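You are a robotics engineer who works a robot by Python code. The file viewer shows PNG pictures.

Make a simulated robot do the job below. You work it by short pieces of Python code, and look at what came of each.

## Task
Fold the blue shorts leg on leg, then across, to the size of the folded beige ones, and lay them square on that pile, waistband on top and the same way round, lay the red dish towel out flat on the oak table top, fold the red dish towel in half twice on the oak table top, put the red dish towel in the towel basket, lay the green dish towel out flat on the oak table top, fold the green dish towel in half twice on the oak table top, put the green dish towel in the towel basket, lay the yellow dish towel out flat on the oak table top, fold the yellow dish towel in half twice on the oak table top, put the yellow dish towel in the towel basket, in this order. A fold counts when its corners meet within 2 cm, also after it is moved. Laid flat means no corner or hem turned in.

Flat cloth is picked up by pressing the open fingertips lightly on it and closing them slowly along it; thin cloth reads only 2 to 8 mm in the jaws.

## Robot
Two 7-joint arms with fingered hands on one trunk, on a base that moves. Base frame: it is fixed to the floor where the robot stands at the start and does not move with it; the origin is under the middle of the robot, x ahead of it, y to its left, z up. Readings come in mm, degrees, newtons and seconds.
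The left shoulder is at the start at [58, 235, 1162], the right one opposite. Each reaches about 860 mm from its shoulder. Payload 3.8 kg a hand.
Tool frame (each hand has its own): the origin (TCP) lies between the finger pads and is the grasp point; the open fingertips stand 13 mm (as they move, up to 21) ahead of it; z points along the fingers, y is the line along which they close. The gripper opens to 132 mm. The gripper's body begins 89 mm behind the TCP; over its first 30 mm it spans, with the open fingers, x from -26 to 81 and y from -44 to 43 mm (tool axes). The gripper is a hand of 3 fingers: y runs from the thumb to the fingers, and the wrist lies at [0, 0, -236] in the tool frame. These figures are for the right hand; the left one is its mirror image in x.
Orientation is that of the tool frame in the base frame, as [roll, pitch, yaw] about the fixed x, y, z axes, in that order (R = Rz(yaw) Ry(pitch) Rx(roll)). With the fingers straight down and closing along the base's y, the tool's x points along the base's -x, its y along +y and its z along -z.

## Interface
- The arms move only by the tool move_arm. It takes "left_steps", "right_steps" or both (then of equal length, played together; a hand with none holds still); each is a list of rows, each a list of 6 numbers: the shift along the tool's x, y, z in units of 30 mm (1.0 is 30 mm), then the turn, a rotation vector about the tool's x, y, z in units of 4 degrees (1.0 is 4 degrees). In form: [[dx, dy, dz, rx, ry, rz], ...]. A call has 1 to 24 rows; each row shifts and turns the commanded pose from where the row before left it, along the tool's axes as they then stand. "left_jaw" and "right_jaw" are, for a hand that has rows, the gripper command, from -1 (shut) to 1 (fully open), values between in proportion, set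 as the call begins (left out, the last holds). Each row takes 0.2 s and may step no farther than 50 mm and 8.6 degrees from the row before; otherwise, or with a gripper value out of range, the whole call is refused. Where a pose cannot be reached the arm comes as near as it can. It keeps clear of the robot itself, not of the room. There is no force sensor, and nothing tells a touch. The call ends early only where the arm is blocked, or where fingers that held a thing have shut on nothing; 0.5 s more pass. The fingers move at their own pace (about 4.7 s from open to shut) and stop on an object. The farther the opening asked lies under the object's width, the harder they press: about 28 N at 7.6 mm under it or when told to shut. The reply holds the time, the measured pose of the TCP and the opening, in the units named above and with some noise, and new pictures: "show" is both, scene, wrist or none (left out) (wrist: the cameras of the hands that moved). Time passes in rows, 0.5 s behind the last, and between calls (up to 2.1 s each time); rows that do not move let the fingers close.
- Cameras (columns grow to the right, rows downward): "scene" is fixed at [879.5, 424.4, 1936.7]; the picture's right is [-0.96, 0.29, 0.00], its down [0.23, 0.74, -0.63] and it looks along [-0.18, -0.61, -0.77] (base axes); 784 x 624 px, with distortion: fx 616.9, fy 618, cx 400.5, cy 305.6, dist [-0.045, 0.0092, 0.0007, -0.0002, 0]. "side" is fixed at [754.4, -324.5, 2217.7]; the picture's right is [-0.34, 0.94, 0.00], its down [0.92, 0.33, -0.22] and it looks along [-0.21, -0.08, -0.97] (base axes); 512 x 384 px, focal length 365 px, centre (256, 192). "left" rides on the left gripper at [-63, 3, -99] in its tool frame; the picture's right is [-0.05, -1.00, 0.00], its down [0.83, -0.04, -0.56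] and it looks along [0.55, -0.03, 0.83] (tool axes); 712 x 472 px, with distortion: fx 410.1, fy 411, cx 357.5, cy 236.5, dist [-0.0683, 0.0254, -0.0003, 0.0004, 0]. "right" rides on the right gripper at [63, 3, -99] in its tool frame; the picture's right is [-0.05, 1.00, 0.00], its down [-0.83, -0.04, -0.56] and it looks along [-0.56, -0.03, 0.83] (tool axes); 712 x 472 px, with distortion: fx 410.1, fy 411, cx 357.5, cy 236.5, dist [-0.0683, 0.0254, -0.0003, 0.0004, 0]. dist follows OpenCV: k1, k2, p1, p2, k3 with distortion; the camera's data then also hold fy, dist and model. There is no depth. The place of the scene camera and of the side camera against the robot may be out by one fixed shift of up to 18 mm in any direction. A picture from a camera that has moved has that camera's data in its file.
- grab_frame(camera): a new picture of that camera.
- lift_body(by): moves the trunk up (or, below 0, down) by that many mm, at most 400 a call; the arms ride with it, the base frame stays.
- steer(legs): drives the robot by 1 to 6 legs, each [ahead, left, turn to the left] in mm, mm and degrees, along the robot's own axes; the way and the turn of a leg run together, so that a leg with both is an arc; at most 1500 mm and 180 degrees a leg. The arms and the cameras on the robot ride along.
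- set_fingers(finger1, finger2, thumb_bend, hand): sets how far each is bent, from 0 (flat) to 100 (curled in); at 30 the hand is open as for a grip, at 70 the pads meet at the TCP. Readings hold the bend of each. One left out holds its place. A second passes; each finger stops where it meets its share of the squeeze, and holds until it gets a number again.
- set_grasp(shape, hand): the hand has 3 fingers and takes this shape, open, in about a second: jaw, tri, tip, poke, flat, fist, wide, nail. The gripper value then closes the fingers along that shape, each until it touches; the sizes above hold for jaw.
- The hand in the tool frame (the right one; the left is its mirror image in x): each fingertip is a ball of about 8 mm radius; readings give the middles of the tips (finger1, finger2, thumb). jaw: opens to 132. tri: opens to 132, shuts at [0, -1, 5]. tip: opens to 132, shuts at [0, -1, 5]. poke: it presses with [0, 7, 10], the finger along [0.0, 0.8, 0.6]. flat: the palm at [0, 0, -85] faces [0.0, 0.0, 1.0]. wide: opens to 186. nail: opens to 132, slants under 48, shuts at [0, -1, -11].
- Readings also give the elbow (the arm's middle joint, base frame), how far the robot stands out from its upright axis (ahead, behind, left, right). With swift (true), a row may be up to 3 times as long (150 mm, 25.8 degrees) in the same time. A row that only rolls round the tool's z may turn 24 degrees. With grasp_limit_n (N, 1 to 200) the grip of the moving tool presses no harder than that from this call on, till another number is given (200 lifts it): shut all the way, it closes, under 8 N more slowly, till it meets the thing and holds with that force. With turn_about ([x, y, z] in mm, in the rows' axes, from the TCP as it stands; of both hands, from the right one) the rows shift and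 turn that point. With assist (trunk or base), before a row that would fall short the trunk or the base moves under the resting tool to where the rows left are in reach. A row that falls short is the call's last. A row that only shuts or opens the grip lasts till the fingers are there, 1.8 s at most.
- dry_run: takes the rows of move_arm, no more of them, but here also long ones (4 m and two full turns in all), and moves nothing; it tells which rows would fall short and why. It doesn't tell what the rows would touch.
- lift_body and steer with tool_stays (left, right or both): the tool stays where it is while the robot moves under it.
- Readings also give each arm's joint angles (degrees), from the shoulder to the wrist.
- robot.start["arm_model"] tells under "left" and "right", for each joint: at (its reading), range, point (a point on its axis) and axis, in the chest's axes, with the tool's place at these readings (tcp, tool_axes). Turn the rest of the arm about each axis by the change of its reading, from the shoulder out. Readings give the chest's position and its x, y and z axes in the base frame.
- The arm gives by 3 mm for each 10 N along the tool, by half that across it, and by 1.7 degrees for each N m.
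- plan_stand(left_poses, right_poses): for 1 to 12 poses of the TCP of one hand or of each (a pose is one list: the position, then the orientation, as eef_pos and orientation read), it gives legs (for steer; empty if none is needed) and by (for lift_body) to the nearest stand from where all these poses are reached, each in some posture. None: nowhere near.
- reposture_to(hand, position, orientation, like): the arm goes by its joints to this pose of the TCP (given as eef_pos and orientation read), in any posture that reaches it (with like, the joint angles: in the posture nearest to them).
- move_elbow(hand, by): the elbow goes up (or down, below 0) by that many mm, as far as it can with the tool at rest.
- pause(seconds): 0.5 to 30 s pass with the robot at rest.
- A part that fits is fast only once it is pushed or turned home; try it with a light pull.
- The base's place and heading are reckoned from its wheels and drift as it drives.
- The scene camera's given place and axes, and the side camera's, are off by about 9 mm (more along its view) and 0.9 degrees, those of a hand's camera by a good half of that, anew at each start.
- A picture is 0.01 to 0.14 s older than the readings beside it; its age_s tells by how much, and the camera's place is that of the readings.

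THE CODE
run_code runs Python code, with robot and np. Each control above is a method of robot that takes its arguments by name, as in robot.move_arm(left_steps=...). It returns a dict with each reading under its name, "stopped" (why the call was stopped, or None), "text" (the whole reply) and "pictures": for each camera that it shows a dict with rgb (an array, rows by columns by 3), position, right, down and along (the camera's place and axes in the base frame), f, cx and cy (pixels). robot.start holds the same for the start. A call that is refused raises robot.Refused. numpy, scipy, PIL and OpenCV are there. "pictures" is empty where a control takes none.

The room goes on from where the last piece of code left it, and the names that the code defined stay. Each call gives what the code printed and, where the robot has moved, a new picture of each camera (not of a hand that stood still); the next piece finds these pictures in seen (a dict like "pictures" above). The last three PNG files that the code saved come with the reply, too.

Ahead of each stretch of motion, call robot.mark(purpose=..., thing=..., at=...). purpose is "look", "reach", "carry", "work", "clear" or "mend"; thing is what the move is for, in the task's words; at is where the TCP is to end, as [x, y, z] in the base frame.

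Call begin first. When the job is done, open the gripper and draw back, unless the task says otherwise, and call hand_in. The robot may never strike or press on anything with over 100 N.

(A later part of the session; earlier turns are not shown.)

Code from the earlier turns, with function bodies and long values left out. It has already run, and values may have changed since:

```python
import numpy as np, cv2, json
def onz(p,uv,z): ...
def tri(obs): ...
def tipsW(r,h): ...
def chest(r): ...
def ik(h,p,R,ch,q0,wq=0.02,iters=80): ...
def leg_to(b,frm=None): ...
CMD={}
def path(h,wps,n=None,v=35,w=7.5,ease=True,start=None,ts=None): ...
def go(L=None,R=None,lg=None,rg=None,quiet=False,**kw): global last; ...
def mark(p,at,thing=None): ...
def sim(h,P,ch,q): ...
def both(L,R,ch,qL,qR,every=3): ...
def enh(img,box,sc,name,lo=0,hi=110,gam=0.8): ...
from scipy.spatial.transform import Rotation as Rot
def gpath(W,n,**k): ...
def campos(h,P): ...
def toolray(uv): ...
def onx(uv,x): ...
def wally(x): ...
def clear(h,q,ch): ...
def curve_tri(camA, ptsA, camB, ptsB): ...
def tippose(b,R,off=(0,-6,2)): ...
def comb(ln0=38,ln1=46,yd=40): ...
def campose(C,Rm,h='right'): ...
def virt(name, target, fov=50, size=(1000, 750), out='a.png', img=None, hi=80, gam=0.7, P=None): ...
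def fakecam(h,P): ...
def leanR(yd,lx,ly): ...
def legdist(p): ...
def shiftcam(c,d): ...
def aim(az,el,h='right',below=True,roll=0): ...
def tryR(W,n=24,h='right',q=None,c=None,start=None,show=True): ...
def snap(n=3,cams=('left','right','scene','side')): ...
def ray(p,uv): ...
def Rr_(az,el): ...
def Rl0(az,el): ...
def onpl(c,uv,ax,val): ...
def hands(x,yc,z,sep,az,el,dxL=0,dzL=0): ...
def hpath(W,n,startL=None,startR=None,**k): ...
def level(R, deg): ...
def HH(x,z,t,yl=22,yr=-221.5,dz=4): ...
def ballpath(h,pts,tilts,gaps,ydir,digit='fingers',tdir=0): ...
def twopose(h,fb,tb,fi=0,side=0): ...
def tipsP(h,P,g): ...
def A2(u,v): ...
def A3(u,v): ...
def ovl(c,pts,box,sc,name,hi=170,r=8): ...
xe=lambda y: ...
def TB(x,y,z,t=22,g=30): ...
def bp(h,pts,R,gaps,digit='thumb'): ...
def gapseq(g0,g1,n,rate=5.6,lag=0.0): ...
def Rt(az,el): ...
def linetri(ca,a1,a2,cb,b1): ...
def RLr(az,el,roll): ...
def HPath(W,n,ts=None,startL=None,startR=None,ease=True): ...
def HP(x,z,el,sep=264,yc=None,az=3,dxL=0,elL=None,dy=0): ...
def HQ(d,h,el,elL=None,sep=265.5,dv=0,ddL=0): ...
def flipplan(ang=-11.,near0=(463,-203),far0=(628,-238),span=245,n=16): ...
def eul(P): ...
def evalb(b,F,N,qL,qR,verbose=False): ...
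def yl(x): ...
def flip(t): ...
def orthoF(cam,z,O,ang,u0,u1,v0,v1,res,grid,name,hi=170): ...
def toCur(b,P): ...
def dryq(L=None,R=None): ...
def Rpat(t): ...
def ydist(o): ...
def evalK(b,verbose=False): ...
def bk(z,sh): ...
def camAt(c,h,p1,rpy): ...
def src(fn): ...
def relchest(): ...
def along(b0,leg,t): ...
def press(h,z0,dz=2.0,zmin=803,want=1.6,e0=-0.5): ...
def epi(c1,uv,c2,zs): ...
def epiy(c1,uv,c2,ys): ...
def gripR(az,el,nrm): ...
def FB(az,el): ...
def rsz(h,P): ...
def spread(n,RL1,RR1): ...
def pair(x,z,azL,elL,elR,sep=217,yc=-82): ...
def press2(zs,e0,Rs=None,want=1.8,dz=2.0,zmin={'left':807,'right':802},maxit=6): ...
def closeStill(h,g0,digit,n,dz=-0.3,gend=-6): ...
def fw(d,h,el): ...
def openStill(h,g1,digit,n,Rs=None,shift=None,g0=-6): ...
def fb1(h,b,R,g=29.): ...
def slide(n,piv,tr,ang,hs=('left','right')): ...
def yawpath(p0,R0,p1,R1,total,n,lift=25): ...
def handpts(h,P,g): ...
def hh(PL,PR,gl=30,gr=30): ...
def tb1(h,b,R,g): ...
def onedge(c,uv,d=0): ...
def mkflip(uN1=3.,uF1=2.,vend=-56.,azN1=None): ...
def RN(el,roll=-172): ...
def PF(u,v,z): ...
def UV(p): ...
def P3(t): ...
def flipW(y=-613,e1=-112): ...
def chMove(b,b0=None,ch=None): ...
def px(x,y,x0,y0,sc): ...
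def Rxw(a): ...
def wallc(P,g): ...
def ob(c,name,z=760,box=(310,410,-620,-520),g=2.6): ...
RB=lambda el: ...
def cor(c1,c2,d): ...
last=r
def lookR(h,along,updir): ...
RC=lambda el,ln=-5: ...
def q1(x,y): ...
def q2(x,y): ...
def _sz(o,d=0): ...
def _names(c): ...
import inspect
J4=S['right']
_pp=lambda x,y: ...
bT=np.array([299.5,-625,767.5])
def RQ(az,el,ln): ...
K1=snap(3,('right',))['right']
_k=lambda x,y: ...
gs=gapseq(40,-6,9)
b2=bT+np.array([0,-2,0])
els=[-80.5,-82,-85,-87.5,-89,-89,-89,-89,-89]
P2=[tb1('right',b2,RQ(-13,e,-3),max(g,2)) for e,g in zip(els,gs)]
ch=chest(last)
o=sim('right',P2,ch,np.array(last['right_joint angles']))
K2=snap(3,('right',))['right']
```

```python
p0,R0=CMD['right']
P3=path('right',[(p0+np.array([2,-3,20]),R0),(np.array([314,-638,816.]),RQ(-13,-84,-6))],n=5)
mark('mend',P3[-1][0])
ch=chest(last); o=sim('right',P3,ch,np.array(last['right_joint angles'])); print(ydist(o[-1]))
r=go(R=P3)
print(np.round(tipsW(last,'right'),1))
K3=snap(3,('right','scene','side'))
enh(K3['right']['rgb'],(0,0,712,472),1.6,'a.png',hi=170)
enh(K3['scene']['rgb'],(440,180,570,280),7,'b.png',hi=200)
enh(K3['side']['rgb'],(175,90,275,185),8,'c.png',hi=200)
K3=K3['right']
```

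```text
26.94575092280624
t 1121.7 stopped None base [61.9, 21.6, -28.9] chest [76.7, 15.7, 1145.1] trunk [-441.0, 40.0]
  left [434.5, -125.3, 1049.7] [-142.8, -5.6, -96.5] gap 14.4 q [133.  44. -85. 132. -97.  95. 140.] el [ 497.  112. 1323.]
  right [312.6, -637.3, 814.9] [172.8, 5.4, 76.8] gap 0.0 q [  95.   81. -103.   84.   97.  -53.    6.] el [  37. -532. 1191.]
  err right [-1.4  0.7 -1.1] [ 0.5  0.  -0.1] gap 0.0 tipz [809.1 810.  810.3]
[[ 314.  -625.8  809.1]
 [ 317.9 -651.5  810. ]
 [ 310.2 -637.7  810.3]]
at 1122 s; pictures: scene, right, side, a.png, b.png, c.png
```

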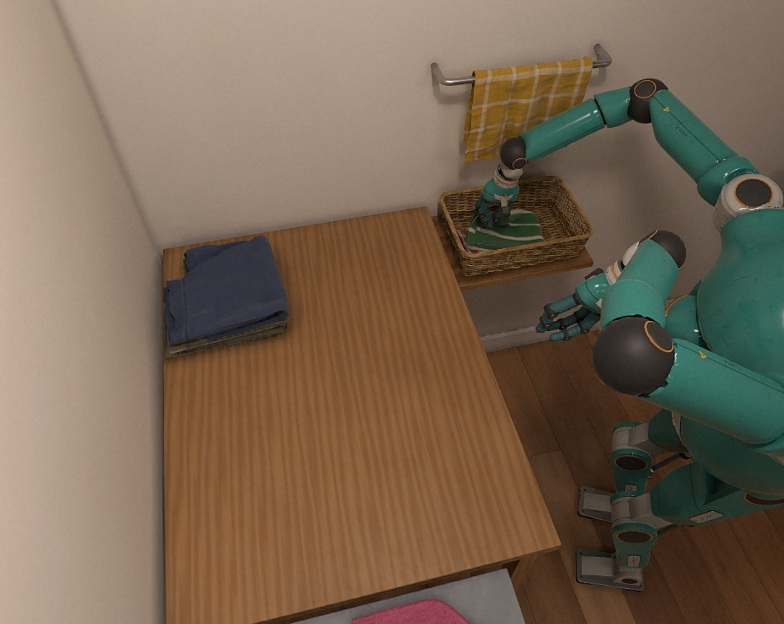

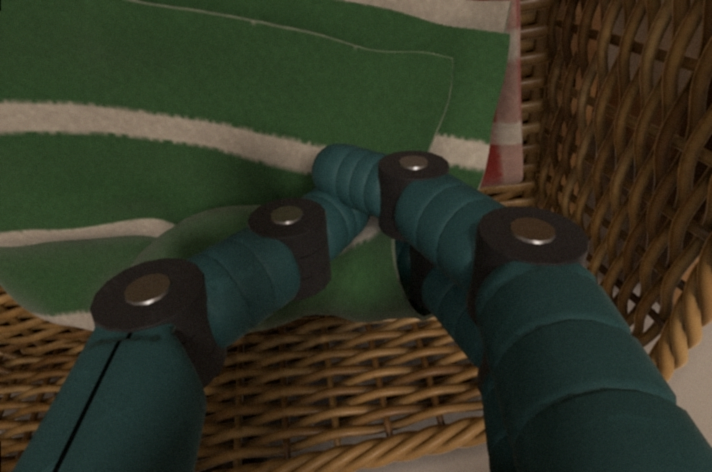

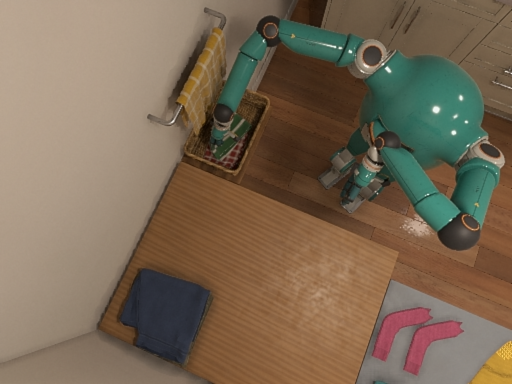

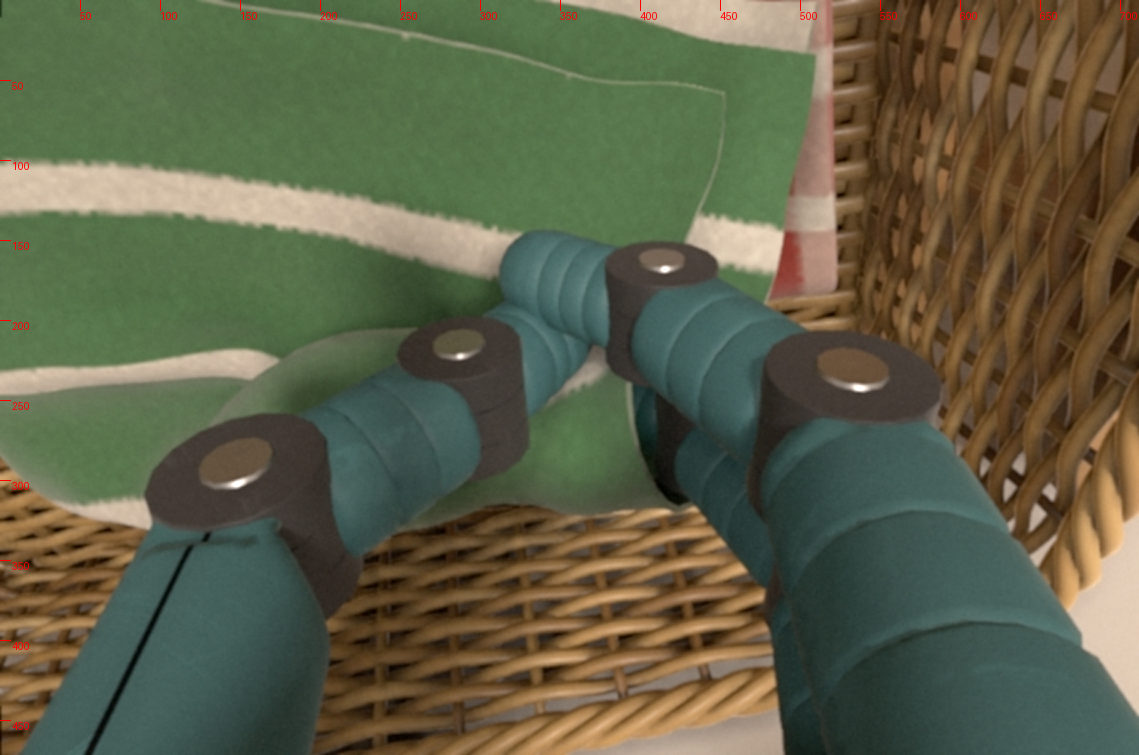

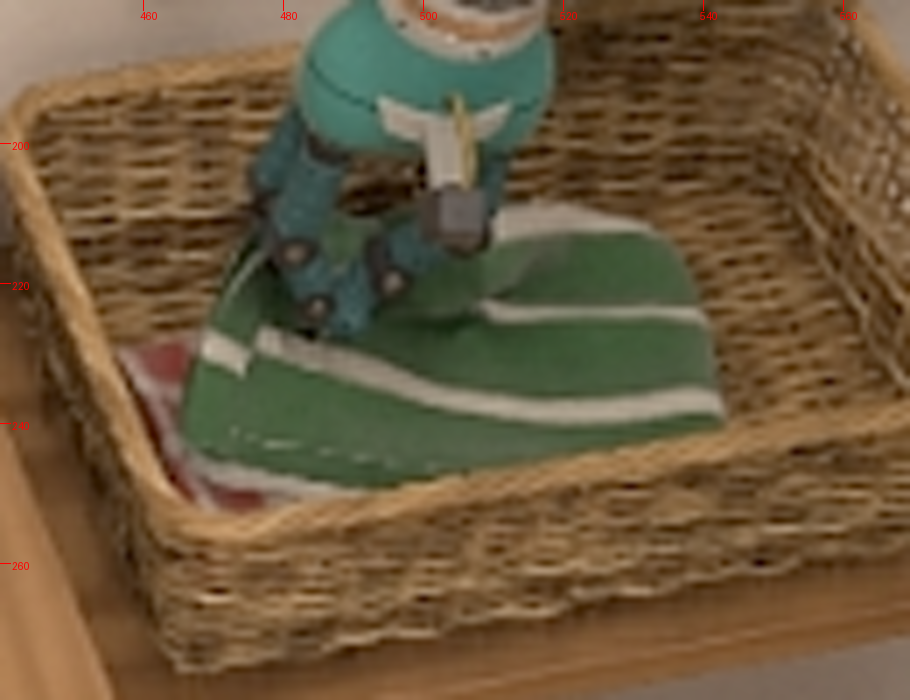

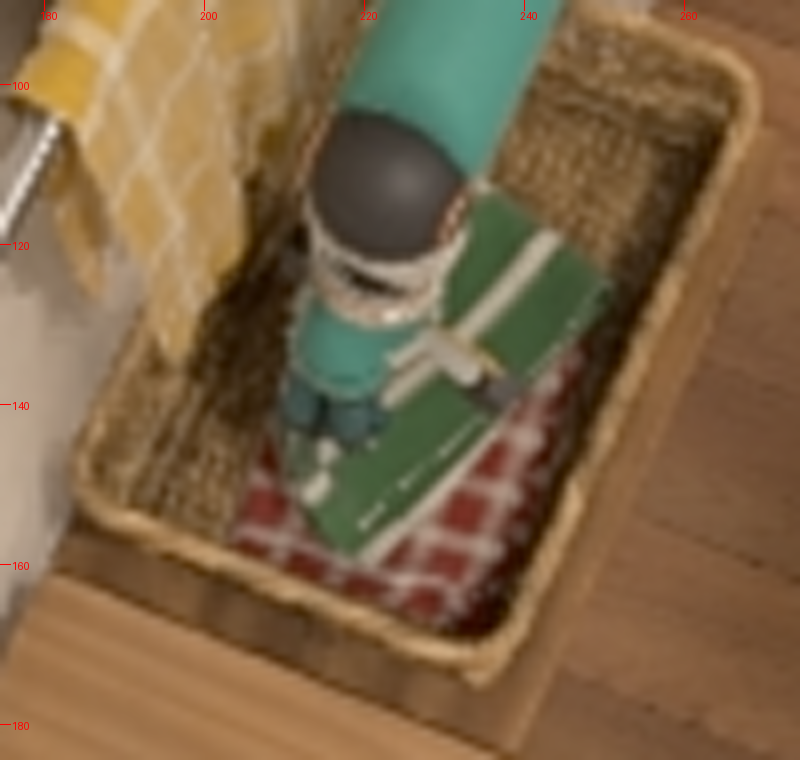

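```python
p0,R0=CMD['right']
P3=path('right',[(np.array([326,-602,822.]),RQ(-6,-84,-3))],n=5)
mark('mend',P3[-1][0])
ch=chest(last); o=sim('right',P3,ch,np.array(last['right_joint angles'])); print(ydist(o[-1]), wallc(P3[-1],0))
r=go(R=P3)
print(np.round(tipsW(last,'right'),1))
K4=snap(3,('right','scene','side'))
enh(K4['right']['rgb'],(0,0,712,472),1.6,'a.png',hi=170)
enh(K4['scene']['rgb'],(440,180,570,280),7,'b.png',hi=200)
enh(K4['side']['rgb'],(175,90,275,185),8,'c.png',hi=200)
K4=K4['right']
```

```text
52.58129767718421 {'tb': (79, 69, 809), 'tD': (98, 67, 822), 'tP': (118, 66, 848), 'fbo': (61, 59, 810), 'fDo': (45, 59, 827), 'fPo': (37, 62, 857), 'fbi': (64, 83, 811), 'fDi': (47, 83, 828), 'fPi': (40, 86, 858), 'cam': (90, 53, 897)}
t 1123.2 stopped None base [61.9, 21.6, -28.9] chest [76.2, 16.2, 1146.6] trunk [-441.0, 40.0]
  left [434.5, -125.3, 1049.8] [-142.8, -5.6, -96.5] gap 14.4 q [132.  44. -86. 132. -97.  95. 140.] el [ 496.  112. 1324.]
  right [324.9, -601.3, 821.1] [173.6, 2.7, 83.8] gap 0.0 q [  97.   81. -104.   87.  100.  -54.    2.] el [  42. -531. 1197.]
  err right [-1.1  0.7 -0.9] [ 0.3 -0.1 -0.2] gap 0.0 tipz [815.9 815.5 816.4]
[[ 324.9 -589.5  815.9]
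 [ 331.9 -614.5  815.5]
 [ 322.5 -601.8  816.4]]
at 1123 s; pictures: scene, right, side, a.png, b.png, c.png
```

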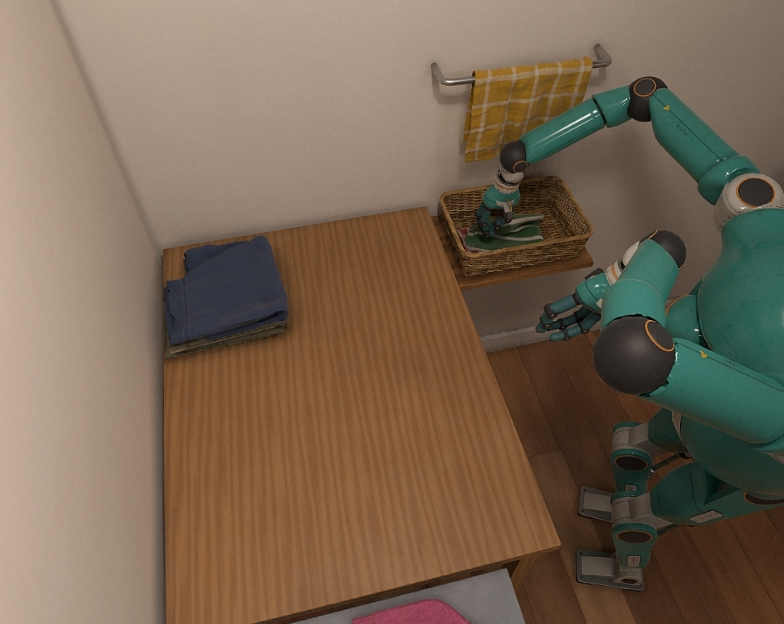

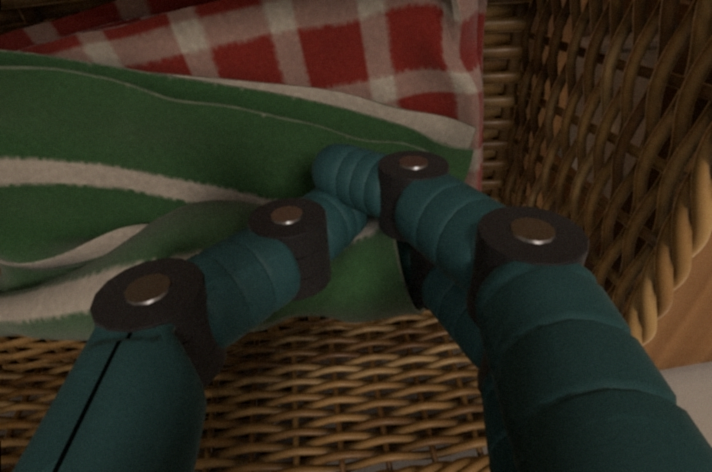

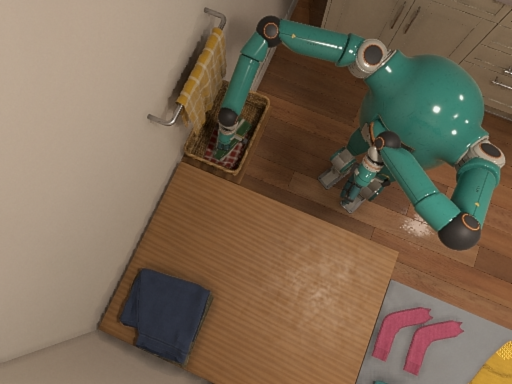

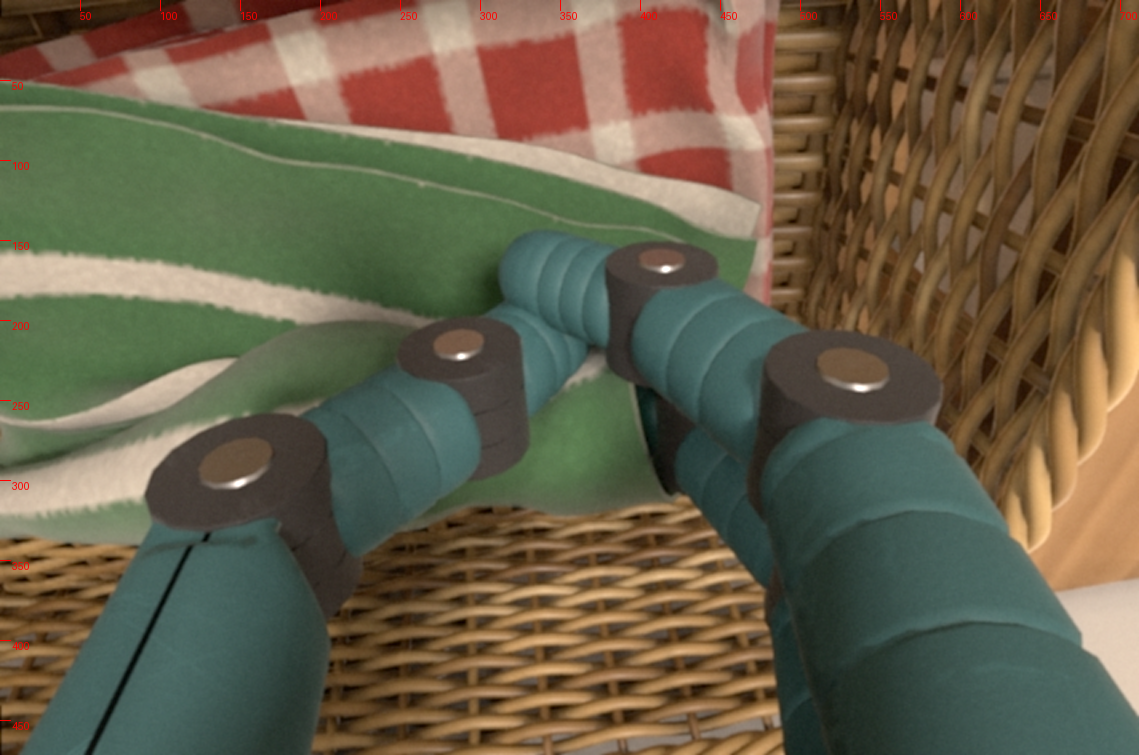

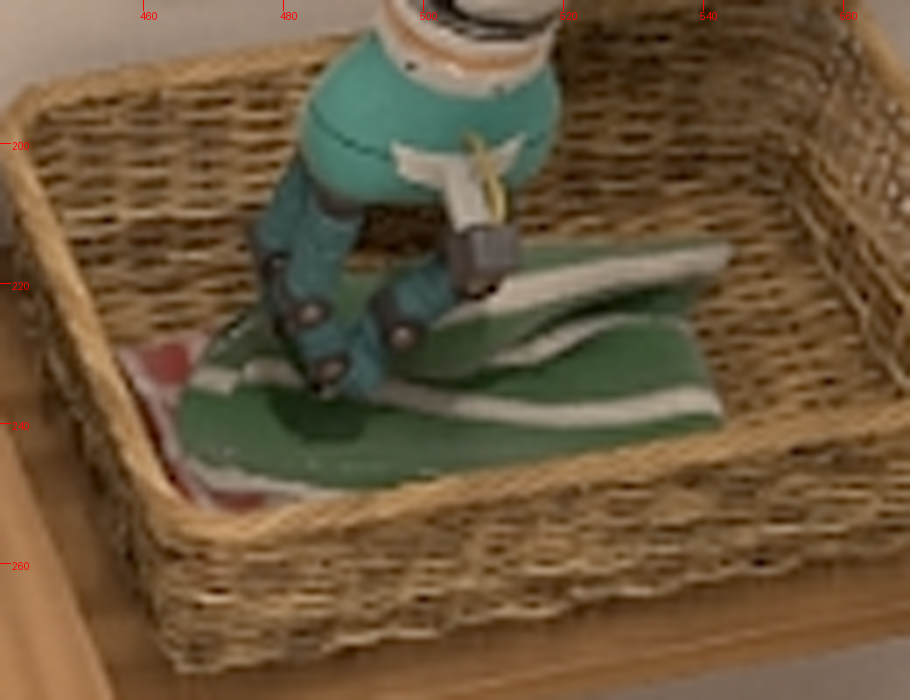

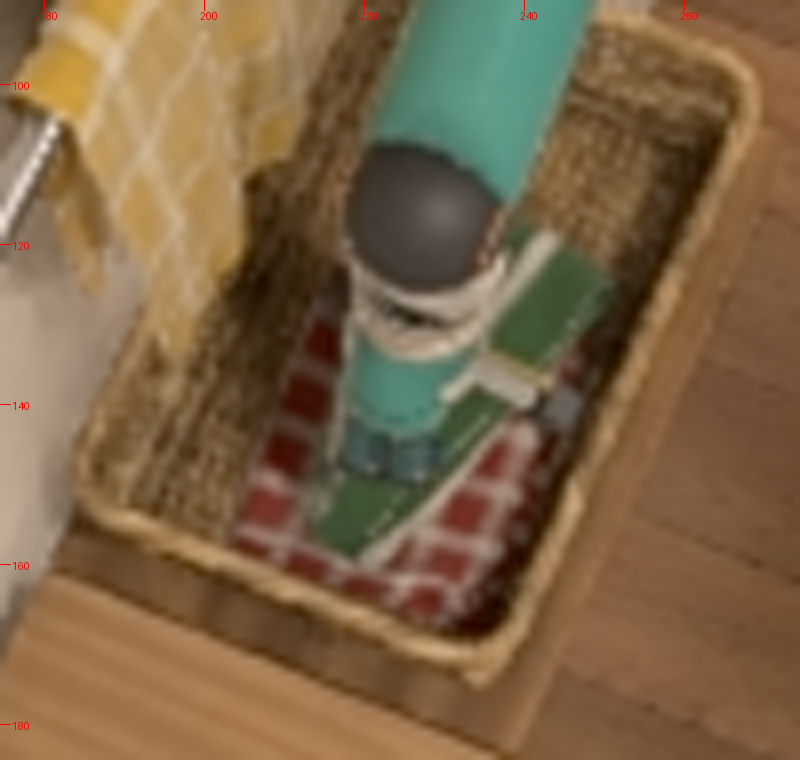

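```python
P3=path('right',[(np.array([343,-606,858.]),RQ(-8,-84,-4)),(np.array([357,-600,893.]),RQ(-10,-84,-5))],n=7)
mark('mend',P3[-1][0])
ch=chest(last); o=sim('right',P3,ch,np.array(last['right_joint angles'])); print([round(ydist(x)) for x in o], [round(x[0],1) for x in o], wallc(P3[2],0)); print(clear('right',o[-1][1],ch))
r=go(R=P3)
print(np.round(tipsW(last,'right'),1))
def look3(n=3,hi=170):
    S=snap(n,('right','scene','side'))
    enh(S['right']['rgb'],(0,0,712,472),1.6,'a.png',hi=hi)
    enh(S['scene']['rgb'],(440,170,570,280),7,'b.png',hi=200)
    enh(S['side']['rgb'],(175,90,275,185),8,'c.png',hi=200)
    return S['right']
K5=look3()
```

```text
[51, 50, 49, 49, 50, 52, 54] [0.2, 0.0, 0.0, 0.0, 0.0, 0.0, 0.2] {'tb': (68, 77, 838), 'tD': (86, 73, 851), 'tP': (111, 78, 877), 'fbo': (50, 67, 839), 'fDo': (36, 67, 856), 'fPo': (48, 79, 886), 'fbi': (53, 91, 840), 'fDi': (40, 91, 857), 'fPi': (51, 100, 888), 'cam': (100, 81, 925)}
(92, 183, 153)
t 1125.1 stopped None base [61.9, 21.5, -28.9] chest [76.3, 16.0, 1146.4] trunk [-441.0, 40.0]
  left [434.4, -125.4, 1049.7] [-142.8, -5.6, -96.5] gap 14.4 q [132.  44. -86. 132. -97.  95. 140.] el [ 496.  112. 1324.]
  right [355.7, -599.7, 892.1] [173.4, 4.7, 80.2] gap 0.0 q [ 104.   80. -100.   86.   99.  -64.    7.] el [  52. -526. 1220.]
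  err right [-1.3  0.3 -0.9] [0.3 0.2 0.2] gap 0.0 tipz [886.5 886.9 887.5]
[[ 356.4 -588.1  886.5]
 [ 361.8 -613.5  886.9]
 [ 353.3 -600.2  887.5]]
at 1125 s; pictures: scene, right, side, a.png, b.png, c.png
```

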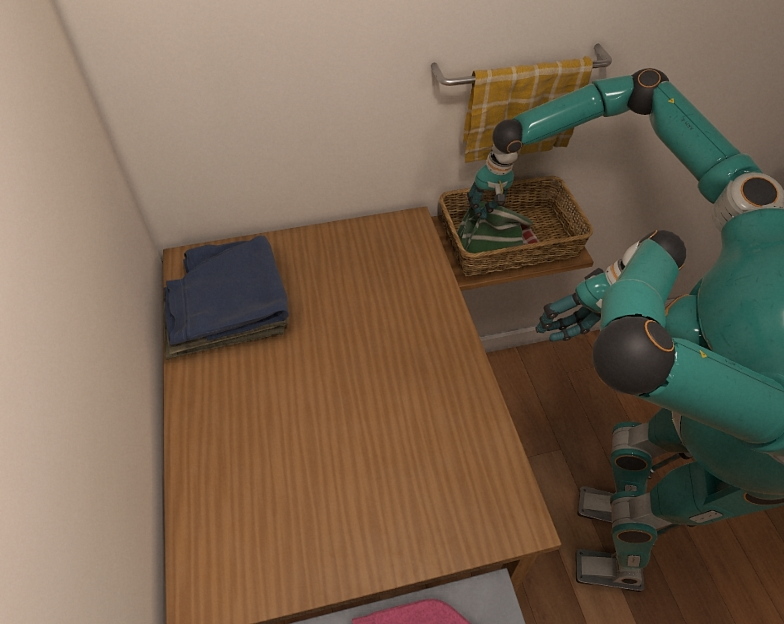

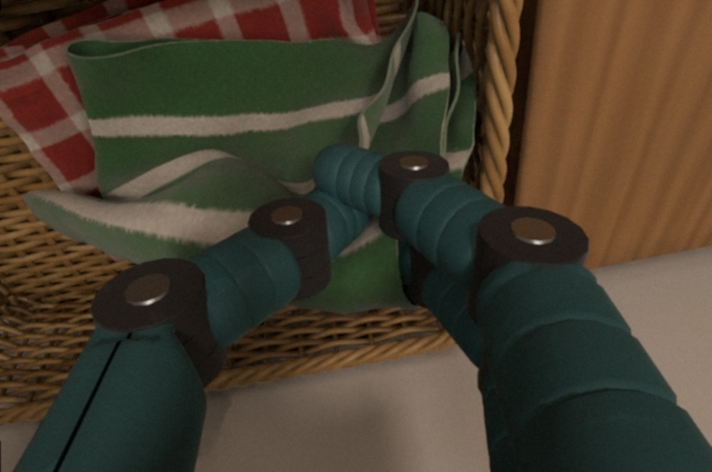

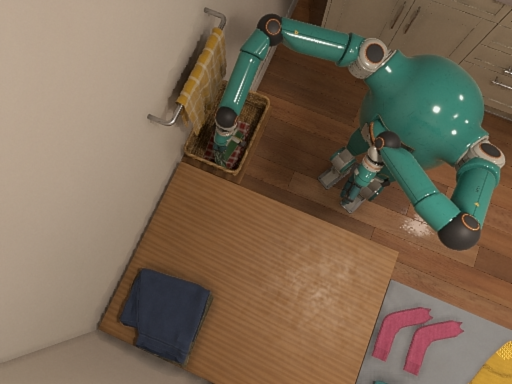

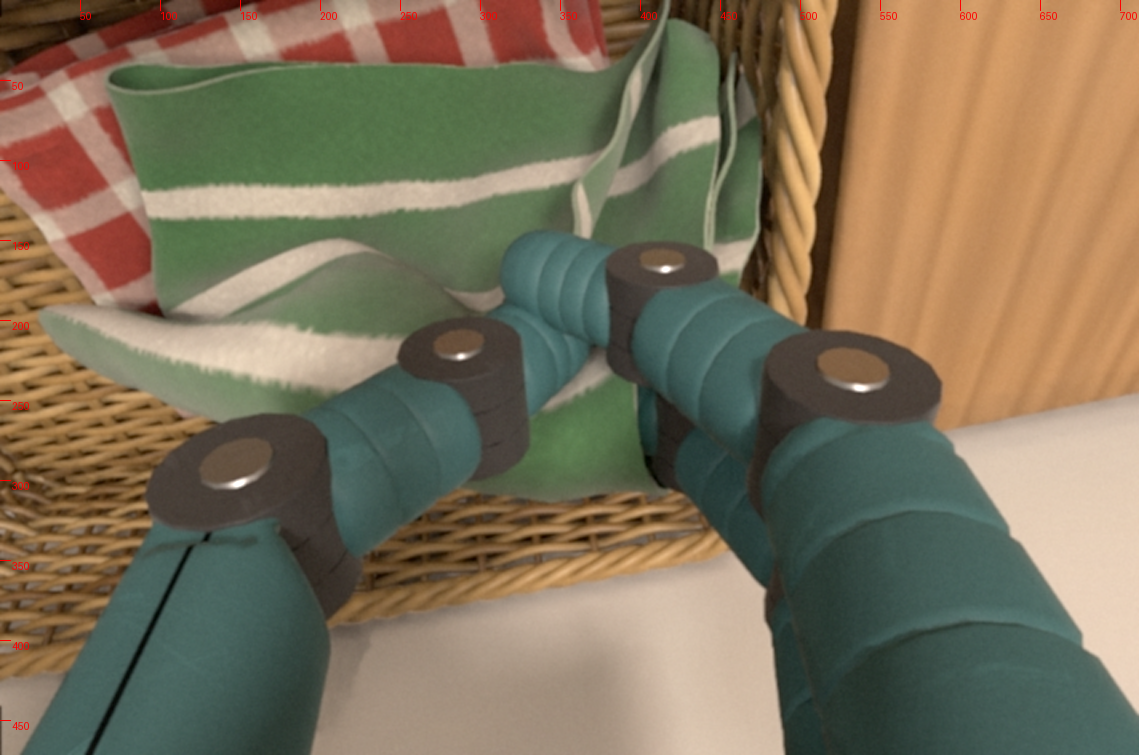

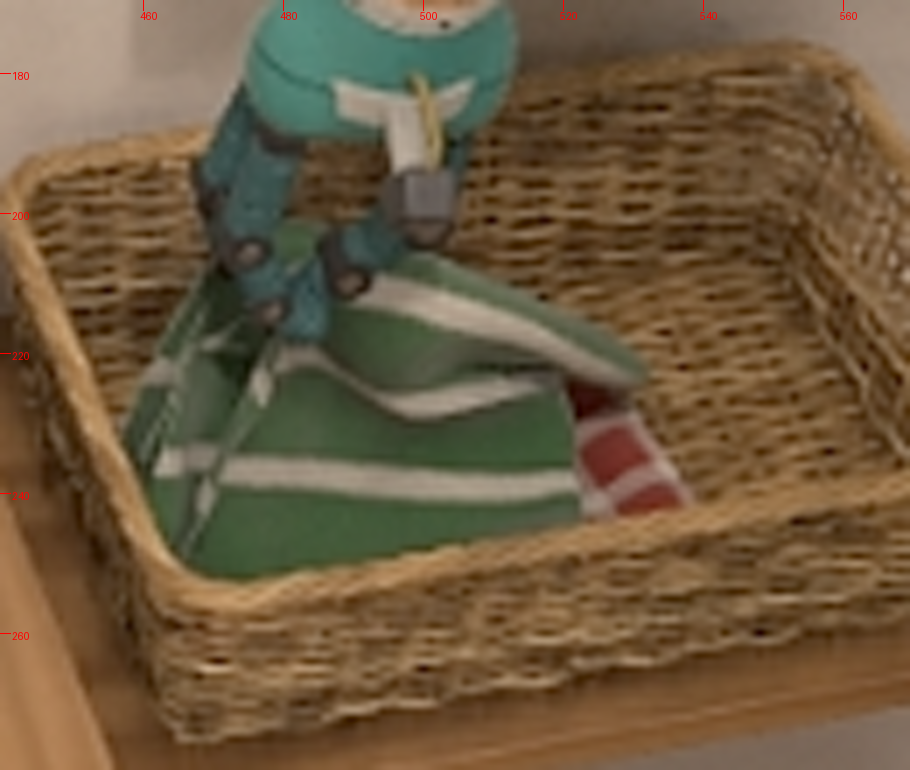

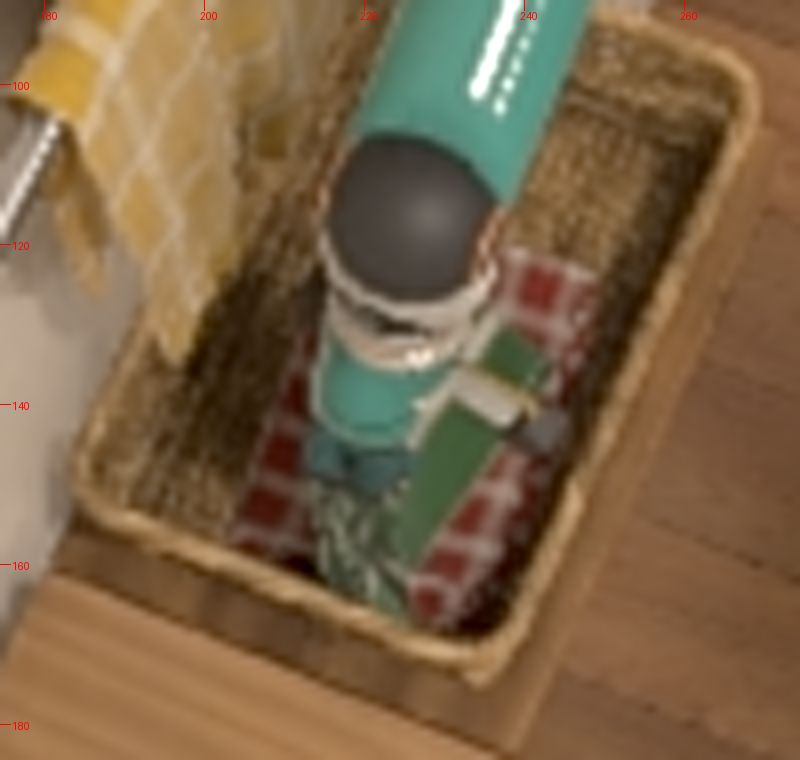

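```python
S=snap(3,('scene','side'))
X,res=tri([(K5,(42/1.6,313/1.6)),(S['scene'],(440+648/7,170+380/7))]); print('Ff',X,res)
print('Sf',onz(K5,(108/1.6,75/1.6),765))
print({k:v for k,v in last.items() if k not in('pictures','text')})
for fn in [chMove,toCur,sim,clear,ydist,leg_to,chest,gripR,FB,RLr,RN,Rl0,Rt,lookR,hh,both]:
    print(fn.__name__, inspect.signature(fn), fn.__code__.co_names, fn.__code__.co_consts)
```

```text
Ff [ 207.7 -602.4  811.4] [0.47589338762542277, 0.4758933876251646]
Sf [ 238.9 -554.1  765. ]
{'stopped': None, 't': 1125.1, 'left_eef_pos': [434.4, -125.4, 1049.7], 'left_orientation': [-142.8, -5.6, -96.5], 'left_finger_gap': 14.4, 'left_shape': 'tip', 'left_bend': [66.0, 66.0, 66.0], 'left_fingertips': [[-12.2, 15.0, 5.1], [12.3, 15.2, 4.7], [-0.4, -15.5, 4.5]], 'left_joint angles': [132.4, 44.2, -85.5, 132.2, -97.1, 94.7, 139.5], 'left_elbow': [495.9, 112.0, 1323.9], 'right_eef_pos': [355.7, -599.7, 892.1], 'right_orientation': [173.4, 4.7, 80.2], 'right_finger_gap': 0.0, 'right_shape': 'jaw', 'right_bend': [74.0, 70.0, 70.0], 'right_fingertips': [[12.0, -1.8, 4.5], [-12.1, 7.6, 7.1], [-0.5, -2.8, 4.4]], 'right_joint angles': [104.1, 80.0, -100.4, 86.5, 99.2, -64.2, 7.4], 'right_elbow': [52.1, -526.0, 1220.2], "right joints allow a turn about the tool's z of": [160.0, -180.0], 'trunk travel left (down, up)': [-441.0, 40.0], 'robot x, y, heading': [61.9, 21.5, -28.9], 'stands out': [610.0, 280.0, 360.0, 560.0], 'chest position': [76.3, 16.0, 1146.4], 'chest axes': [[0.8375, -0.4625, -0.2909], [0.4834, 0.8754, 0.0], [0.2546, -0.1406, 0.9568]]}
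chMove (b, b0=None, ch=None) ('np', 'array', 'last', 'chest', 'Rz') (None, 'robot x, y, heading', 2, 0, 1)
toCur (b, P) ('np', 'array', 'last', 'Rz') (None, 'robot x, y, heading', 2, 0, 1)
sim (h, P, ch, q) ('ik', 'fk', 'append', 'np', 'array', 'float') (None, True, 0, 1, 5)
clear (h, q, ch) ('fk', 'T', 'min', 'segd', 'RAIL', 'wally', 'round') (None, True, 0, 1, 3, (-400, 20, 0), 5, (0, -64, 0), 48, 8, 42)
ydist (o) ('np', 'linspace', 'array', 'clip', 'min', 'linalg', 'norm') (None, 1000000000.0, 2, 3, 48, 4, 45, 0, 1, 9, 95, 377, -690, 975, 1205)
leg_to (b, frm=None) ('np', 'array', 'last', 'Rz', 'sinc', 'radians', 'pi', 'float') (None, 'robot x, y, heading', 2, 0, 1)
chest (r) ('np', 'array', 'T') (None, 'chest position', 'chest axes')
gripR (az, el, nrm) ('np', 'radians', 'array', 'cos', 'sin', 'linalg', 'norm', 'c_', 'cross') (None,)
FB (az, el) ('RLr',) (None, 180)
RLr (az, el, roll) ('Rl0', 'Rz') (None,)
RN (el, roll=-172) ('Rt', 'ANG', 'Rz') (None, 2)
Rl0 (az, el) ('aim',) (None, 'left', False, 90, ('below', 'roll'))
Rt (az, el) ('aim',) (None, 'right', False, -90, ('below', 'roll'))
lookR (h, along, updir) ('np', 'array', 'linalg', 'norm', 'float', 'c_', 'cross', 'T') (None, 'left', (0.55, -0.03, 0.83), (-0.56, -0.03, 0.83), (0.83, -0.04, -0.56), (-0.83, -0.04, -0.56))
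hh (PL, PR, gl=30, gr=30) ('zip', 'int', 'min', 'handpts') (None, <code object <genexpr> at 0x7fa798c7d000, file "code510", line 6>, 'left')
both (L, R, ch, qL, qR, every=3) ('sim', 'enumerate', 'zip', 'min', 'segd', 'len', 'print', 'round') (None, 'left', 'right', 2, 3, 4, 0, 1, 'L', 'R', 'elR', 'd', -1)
at 1125 s; pictures: none, as the robot has not moved
```

```python
def unit(v): v=np.array(v,float); return v/np.linalg.norm(v)
def dirv(az,el): a,e=np.radians([az,el]); return np.array([np.cos(e)*np.cos(a),np.cos(e)*np.sin(a),np.sin(e)])
def RH(az,el):
    z=dirv(az,el); y=dirv(az-90,0); return np.c_[np.cross(y,z),y,z]
def RLc(az,side,back=0):
    # left: curtain normal = az (fingers on far side); side = lean from vertical toward robot's left; back = lean toward robot
    n=dirv(az,0); l=dirv(az+90,0)
    R=Rl0(az,-90)
    R=Rot.from_rotvec(-n*np.radians(side)).as_matrix()@R
    return Rot.from_rotvec(-l*np.radians(back)).as_matrix()@R
print(np.round(RLc(0,0),2)); print(np.round(RLc(0,90),2)); print(np.round(RLc(0,20,25),2))
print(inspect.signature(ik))
qL=np.array(last['left_joint angles']); qR=np.array(last['right_joint angles'])
for b in [(150,-100,-60),(130,-130,-60),(180,-130,-70),(120,-100,-50),(200,-150,-80)]:
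    c=chMove(b)
    out=[]
    for (y,z,elr,back) in [(-520,960,-45,15),(-560,880,-55,18),(-675,785,-62,25)]:
        oR=sim('right',[(np.array([160,y,z]),RH(-90,elr))]*3,c,np.array([60,40,-50,100,60,-40,60.]))[-1]
        oL=sim('left',[(np.array([335,y,z]),RLc(-90,22,back))]*3,c,np.array([70,40,-60,90,-60,40,0.]))[-1]
        print(b,y,'R',round(oR[0],1),np.round(oR[1]),np.round(oR[2]),round(ydist(oR)),'L',round(oL[0],1),np.round(oL[1]),np.round(oL[2]),round(ydist(oL)))
```

```text
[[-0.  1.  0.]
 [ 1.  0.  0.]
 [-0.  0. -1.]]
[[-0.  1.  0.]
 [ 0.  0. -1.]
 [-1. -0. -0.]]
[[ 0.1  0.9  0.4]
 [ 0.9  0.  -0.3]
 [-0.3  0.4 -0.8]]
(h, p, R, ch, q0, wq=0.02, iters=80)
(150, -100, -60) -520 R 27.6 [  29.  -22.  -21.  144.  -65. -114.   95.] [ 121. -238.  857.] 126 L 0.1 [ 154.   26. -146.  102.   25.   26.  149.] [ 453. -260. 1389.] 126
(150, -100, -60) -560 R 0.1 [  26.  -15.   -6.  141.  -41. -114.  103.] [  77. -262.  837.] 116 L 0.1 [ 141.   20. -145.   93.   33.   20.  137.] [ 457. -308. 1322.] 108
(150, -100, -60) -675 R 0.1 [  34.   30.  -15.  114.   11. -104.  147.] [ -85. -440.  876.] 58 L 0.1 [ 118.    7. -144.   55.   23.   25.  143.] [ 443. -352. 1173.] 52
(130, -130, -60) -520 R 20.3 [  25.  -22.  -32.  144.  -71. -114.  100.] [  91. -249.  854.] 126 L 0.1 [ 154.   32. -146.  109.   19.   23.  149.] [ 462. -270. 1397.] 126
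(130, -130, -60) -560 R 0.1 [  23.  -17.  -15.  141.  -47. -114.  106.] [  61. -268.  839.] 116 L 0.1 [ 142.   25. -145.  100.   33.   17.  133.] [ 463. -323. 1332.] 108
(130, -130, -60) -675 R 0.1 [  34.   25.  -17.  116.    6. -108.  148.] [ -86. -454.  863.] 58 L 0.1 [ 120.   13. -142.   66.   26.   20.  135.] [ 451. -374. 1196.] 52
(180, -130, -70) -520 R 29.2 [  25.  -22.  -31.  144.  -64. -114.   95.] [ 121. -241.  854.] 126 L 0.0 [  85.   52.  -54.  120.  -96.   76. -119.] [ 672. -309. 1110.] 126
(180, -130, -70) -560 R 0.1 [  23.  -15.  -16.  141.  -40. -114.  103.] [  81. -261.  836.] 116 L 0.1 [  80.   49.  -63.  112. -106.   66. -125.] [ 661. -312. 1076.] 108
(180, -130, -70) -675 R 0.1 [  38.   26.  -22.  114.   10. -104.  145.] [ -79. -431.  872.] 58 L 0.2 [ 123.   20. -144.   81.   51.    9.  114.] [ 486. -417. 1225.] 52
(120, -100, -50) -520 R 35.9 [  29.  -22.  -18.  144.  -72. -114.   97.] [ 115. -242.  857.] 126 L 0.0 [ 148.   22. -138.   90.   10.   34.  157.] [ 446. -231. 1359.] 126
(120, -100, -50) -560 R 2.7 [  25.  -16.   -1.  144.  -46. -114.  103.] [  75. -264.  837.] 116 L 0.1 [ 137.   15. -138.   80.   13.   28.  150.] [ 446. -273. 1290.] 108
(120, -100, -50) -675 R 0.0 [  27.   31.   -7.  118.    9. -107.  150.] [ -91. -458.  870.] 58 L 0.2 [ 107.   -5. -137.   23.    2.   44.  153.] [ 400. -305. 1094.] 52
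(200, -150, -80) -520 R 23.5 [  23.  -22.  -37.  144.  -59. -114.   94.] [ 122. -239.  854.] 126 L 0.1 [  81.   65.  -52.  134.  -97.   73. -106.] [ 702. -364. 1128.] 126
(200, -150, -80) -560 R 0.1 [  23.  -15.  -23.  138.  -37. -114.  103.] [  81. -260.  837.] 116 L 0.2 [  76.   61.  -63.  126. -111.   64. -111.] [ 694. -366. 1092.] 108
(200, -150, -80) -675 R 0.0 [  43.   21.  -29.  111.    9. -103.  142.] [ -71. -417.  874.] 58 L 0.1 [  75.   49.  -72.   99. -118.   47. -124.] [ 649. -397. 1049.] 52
at 1125 s; pictures: none, as the robot has not moved
```

```python
ch=chest(last); qL=np.array(last['left_joint angles']); qR=np.array(last['right_joint angles'])
AZC=-15
pPres=np.array([370,-290,1120.])
PR=path('right',[(np.array([335,-595,985.]),RQ(-22,-80,-6)),(np.array([325,-560,1075.]),RQ(-45,-76,-8)),(np.array([335,-470,1125.]),RH(15,-62)),(pPres,RH(AZC,-52))],n=20)
print(rsz('right',PR))
o=sim('right',PR,ch,qR)
for i in range(0,20,2): x=o[i+1]; print(i+1,round(x[0],1),np.round(x[1]),np.round(x[2]),np.round(x[4]),round(ydist(x)),clear('right',x[1],ch))
qR1=o[-1][1]
lft=dirv(AZC+90,0)
Ff=pPres+lft*80+np.array([0,0,-175])
for q0 in (qL,np.array([70,40,-60,90,-60,40,0.]),np.array([40,60,-40,100,-60,60,-90.])):
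    oL=sim('left',[(Ff+lft*110,RLc(AZC,85))]*3+[(Ff,RLc(AZC,85))]*2,ch,q0)
    print([ (round(x[0],1),np.round(x[1]).tolist(),np.round(x[2]).tolist()) for x in (oL[2],oL[4])])
print(np.round(CMD['left'][1],2)); print(np.round(RLc(AZC,85),2), np.degrees(Rot.from_matrix(CMD['left'][1].T@RLc(AZC,85)).as_rotvec()))
```

```text
([17, 33, 31, 30, 32, 30, 22, 16, 16, 15, 15, 15, 16, 19, 23, 28, 32, 36, 38, 20], [2.1, 4.3, 4.3, 5.6, 6.8, 6.8, 6.6, 6.8, 6.8, 6.8, 6.8, 6.8, 6.8, 6.0, 5.5, 5.5, 5.5, 5.5, 5.5, 2.7])
1 0.1 [ 109.   86. -100.   93.   98.  -67.   15.] [  24. -524. 1240.] [ 344. -599.  941.] 51 (85, 182, 160)
3 0.1 [116.  91. -98.  98.  96. -73.  27.] [  -3. -520. 1259.] [ 333. -593. 1000.] 52 (104, 185, 178)
5 0.1 [123.  92. -96. 104.  93. -81.  46.] [ -14. -514. 1275.] [ 326. -572. 1058.] 73 (140, 190, 217)
7 0.0 [126.  93. -94. 106.  97. -84.  58.] [ -20. -511. 1282.] [ 325. -548. 1087.] 97 (149, 193, 232)
9 0.1 [127.  96. -91. 104. 106. -82.  64.] [ -33. -509. 1282.] [ 327. -526. 1108.] 119 (152, 194, 221)
11 0.1 [127.  98. -90. 106. 113. -78.  73.] [ -48. -508. 1280.] [ 331. -499. 1121.] 143 (154, 194, 218)
13 0.2 [127. 102. -90. 112. 116. -71.  84.] [ -67. -506. 1275.] [ 336. -465. 1125.] 168 (158, 195, 232)
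15 0.0 [130. 101. -89. 125. 106. -66. 111.] [ -63. -505. 1280.] [ 345. -414. 1125.] 192 (172, 196, 304)
17 0.1 [134.  92. -87. 135.  94. -67. 143.] [ -20. -502. 1302.] [ 358. -347. 1123.] 192 (169, 201, 394)
19 0.1 [137.  80. -86. 140.  87. -72. 170.] [  43. -485. 1330.] [ 370. -290. 1120.] 197 (190, 222, 470)
[(175.6, [151.0, -22.0, -146.0, 144.0, -164.0, 114.0, 121.0], [240.0, -114.0, 1250.0]), (140.6, [154.0, -22.0, -146.0, 138.0, -164.0, 113.0, 117.0], [230.0, -111.0, 1261.0])]
[(0.2, [62.0, 80.0, -79.0, 129.0, -135.0, -22.0, -75.0], [495.0, 384.0, 1108.0]), (0.1, [57.0, 58.0, -64.0, 123.0, -126.0, -1.0, -85.0], [504.0, 306.0, 1010.0])]
[(0.1, [18.0, 50.0, -18.0, 127.0, -69.0, 36.0, -151.0], [374.0, 397.0, 923.0]), (0.2, [37.0, 43.0, -39.0, 123.0, -94.0, 24.0, -128.0], [432.0, 309.0, 915.0])]
[[-0.1 -0.8  0.6]
 [-1.   0.  -0.1]
 [ 0.1 -0.6 -0.8]]
[[ 0.   1.  -0.3]
 [ 0.1 -0.3 -1. ]
 [-1.  -0.  -0.1]] [102.   48.8 116.8]
at 1125 s; pictures: none, as the robot has not moved
```

```python
LIM=np.array([[-66,170],[-23,147],[-147,147],[2,144],[-164,164],[-115,115],[-172,172]],float)
def scan(h,P,c,n=40,seed=0):
    rng=np.random.default_rng(seed); out=[]
    for i in range(n):
        q0=LIM[:,0]+(LIM[:,1]-LIM[:,0])*(0.15+0.7*rng.random(7))
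        x=sim(h,[P]*2,c,q0)[-1]
        if x[0]<1:
            m=min((x[1]-LIM[:,0]).min(),(LIM[:,1]-x[1]).min())
            out.append((x[2][2],m,x[1],x[2]))
    out.sort(key=lambda t:t[0]); lastz=-1e9
    for z,m,q,e in out:
        if z-lastz>35 and m>4: print('   ',np.round(e),round(m),np.round(q)); lastz=z
b1=(170,-100,-75); c1=chMove(b1)
print('R lay'); scan('right',(np.array([160,-675,785.]),RH(-80,-62)),c1)
print('R lay start'); scan('right',(np.array([160,-520,950.]),RH(-80,-50)),c1)
print('R pres'); scan('right',(np.array([400,-330,1100.]),RH(-15,-45)),ch)
```

```text
R lay
    [  34. -325.  851.] 18 [ 39.  -5.   2. 104. -12. -97. 101.]
    [ -95. -412.  893.] 20 [ 45.  26. -26. 104.  17. -95. 135.]
    [-129. -450.  939.] 24 [ 52.  38. -39. 104.  28. -90. 148.]
    [-143. -472.  975.] 16 [ 58.  44. -49. 105.  33. -85. 156.]
    [-148. -492. 1015.] 8 [ 66.  49. -60. 105.  39. -80. 164.]
    [-147. -508. 1053.] 26 [  74.   52.  -71.  105. -138.   74.  -10.]
    [-139. -520. 1088.] 30 [  82.   54.  -82.  105. -134.   69.   -4.]
R lay start
R pres
    [ 130. -503. 1092.] 5 [  76.   55.  -20.  138.   61. -110.  151.]
    [ 103. -519. 1136.] 6 [  81.   64.  -28.  138. -115.  101.  -24.]
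    [  82. -525. 1177.] 5 [  88.   71.  -38.  139. -112.   92.  -20.]
    [  66. -525. 1212.] 5 [  96.   76.  -48.  139. -110.   85.  -17.]
    [  31. -498. 1309.] 4 [ 132.   83.  -93.  140. -109.   65.  -10.]
at 1125 s; pictures: none, as the robot has not moved
```

```python
b1=(205,-10,-90); c1=chMove(b1)
print('R lay'); scan('right',(np.array([160,-675,785.]),RH(-85,-62)),c1,30)
print('R lay start'); scan('right',(np.array([160,-520,950.]),RH(-85,-45)),c1,30)
print('R pres'); scan('right',(np.array([170,-500,1110.]),RH(-80,-35)),c1,30)
print('L lay'); scan('left',(np.array([335,-675,785.]),RLc(-90,15,28)),c1,30)
print('L lay start'); scan('left',(np.array([335,-520,950.]),RLc(-90,30,20)),c1,30)
print('L grab'); scan('left',(np.array([250,-480,940.]),RLc(-70,85,0)),c1,30)
```

```text
R lay
    [  21. -302.  931.] 25 [ 63.   2. -10.  66.   2. -82. 112.]
    [ -43. -337.  970.] 10 [  70.   17.  -38.   66. -154.   77.  -50.]
    [ -69. -364. 1023.] 28 [  79.   26.  -60.   67. -136.   68.  -37.]
    [ -72. -380. 1073.] 40 [  89.   30.  -80.   67. -124.   60.  -29.]
R lay start
    [  44. -218.  870.] 5 [  46.   -7.  -17.  124.  -17. -110.  106.]
    [-105. -319.  958.] 5 [  64.   27.  -40.  125.   17. -110.  150.]
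    [-126. -335.  993.] 8 [  69.   33.  -47.  125. -156.  106.  -21.]
    [-141. -348. 1030.] 12 [  75.   38.  -53.  125. -151.  103.  -14.]
    [-152. -361. 1083.] 18 [  84.   44.  -64.  126. -145.   97.   -4.]
    [-152. -369. 1143.] 18 [  96.   48.  -77.  126. -140.   89.    6.]
    [-143. -371. 1196.] 18 [ 107.   49.  -89.  126. -137.   82.   14.]
    [ -89. -356. 1302.] 18 [ 131.   44. -115.  126. -133.   65.   31.]
R pres
    [-136. -375. 1141.] 7 [  94.   44.  -47.  132. -136.  108.  -11.]
    [-150. -369. 1183.] 11 [ 101.   49.  -55.  133. -132.  102.   -5.]
    [-159. -356. 1236.] 11 [ 111.   54.  -67.  133. -128.   94.    3.]
    [-154. -327. 1313.] 11 [ 129.   58.  -87.  133. -124.   80.   12.]
L lay
    [ 437. -283.  906.] 29 [ 56.   6.   6.  74.  15. -82.   6.]
    [ 562. -319.  981.] 52 [ 64.  36. -40.  75.  50. -63.  36.]
    [ 579. -334. 1023.] 35 [  72.   42.  -56.   75. -121.   55. -137.]
    [ 583. -351. 1074.] 42 [  82.   47.  -76.   75. -112.   44. -130.]
    [ 542. -378. 1166.] 30 [ 105.   44. -117.   75.   88.  -22.   58.]
L lay start
    [ 539. -274.  916.] 4 [  52.   24.    2.  114. -125.  111. -143.]
    [ 602. -273.  953.] 17 [ 52.  38.  -9. 114.  65. -98.  44.]
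    [ 646. -273.  997.] 29 [ 55.  50. -19. 114.  73. -86.  49.]
    [ 687. -273. 1082.] 29 [ 66.  66. -39. 115.  83. -67.  53.]
    [ 648. -282. 1294.] 23 [ 129.   73. -124.  115.  112.  -22.   45.]
L grab
    [ 446. -134.  826.] 24 [  27.    1.   12.  114. -104.   81. -146.]
    [ 594. -144.  864.] 31 [ 26.  30. -10. 113.  93. -49.  37.]
    [ 650. -165.  912.] 25 [  30.   44.  -22.  114.  -75.   34. -147.]
    [ 704. -249. 1073.] 29 [ 63.  70. -72. 115.  41.  17. 115.]
    [ 694. -273. 1115.] 29 [  77.   72.  -90.  115. -117.  -25.  -83.]
at 1125 s; pictures: none, as the robot has not moved
```

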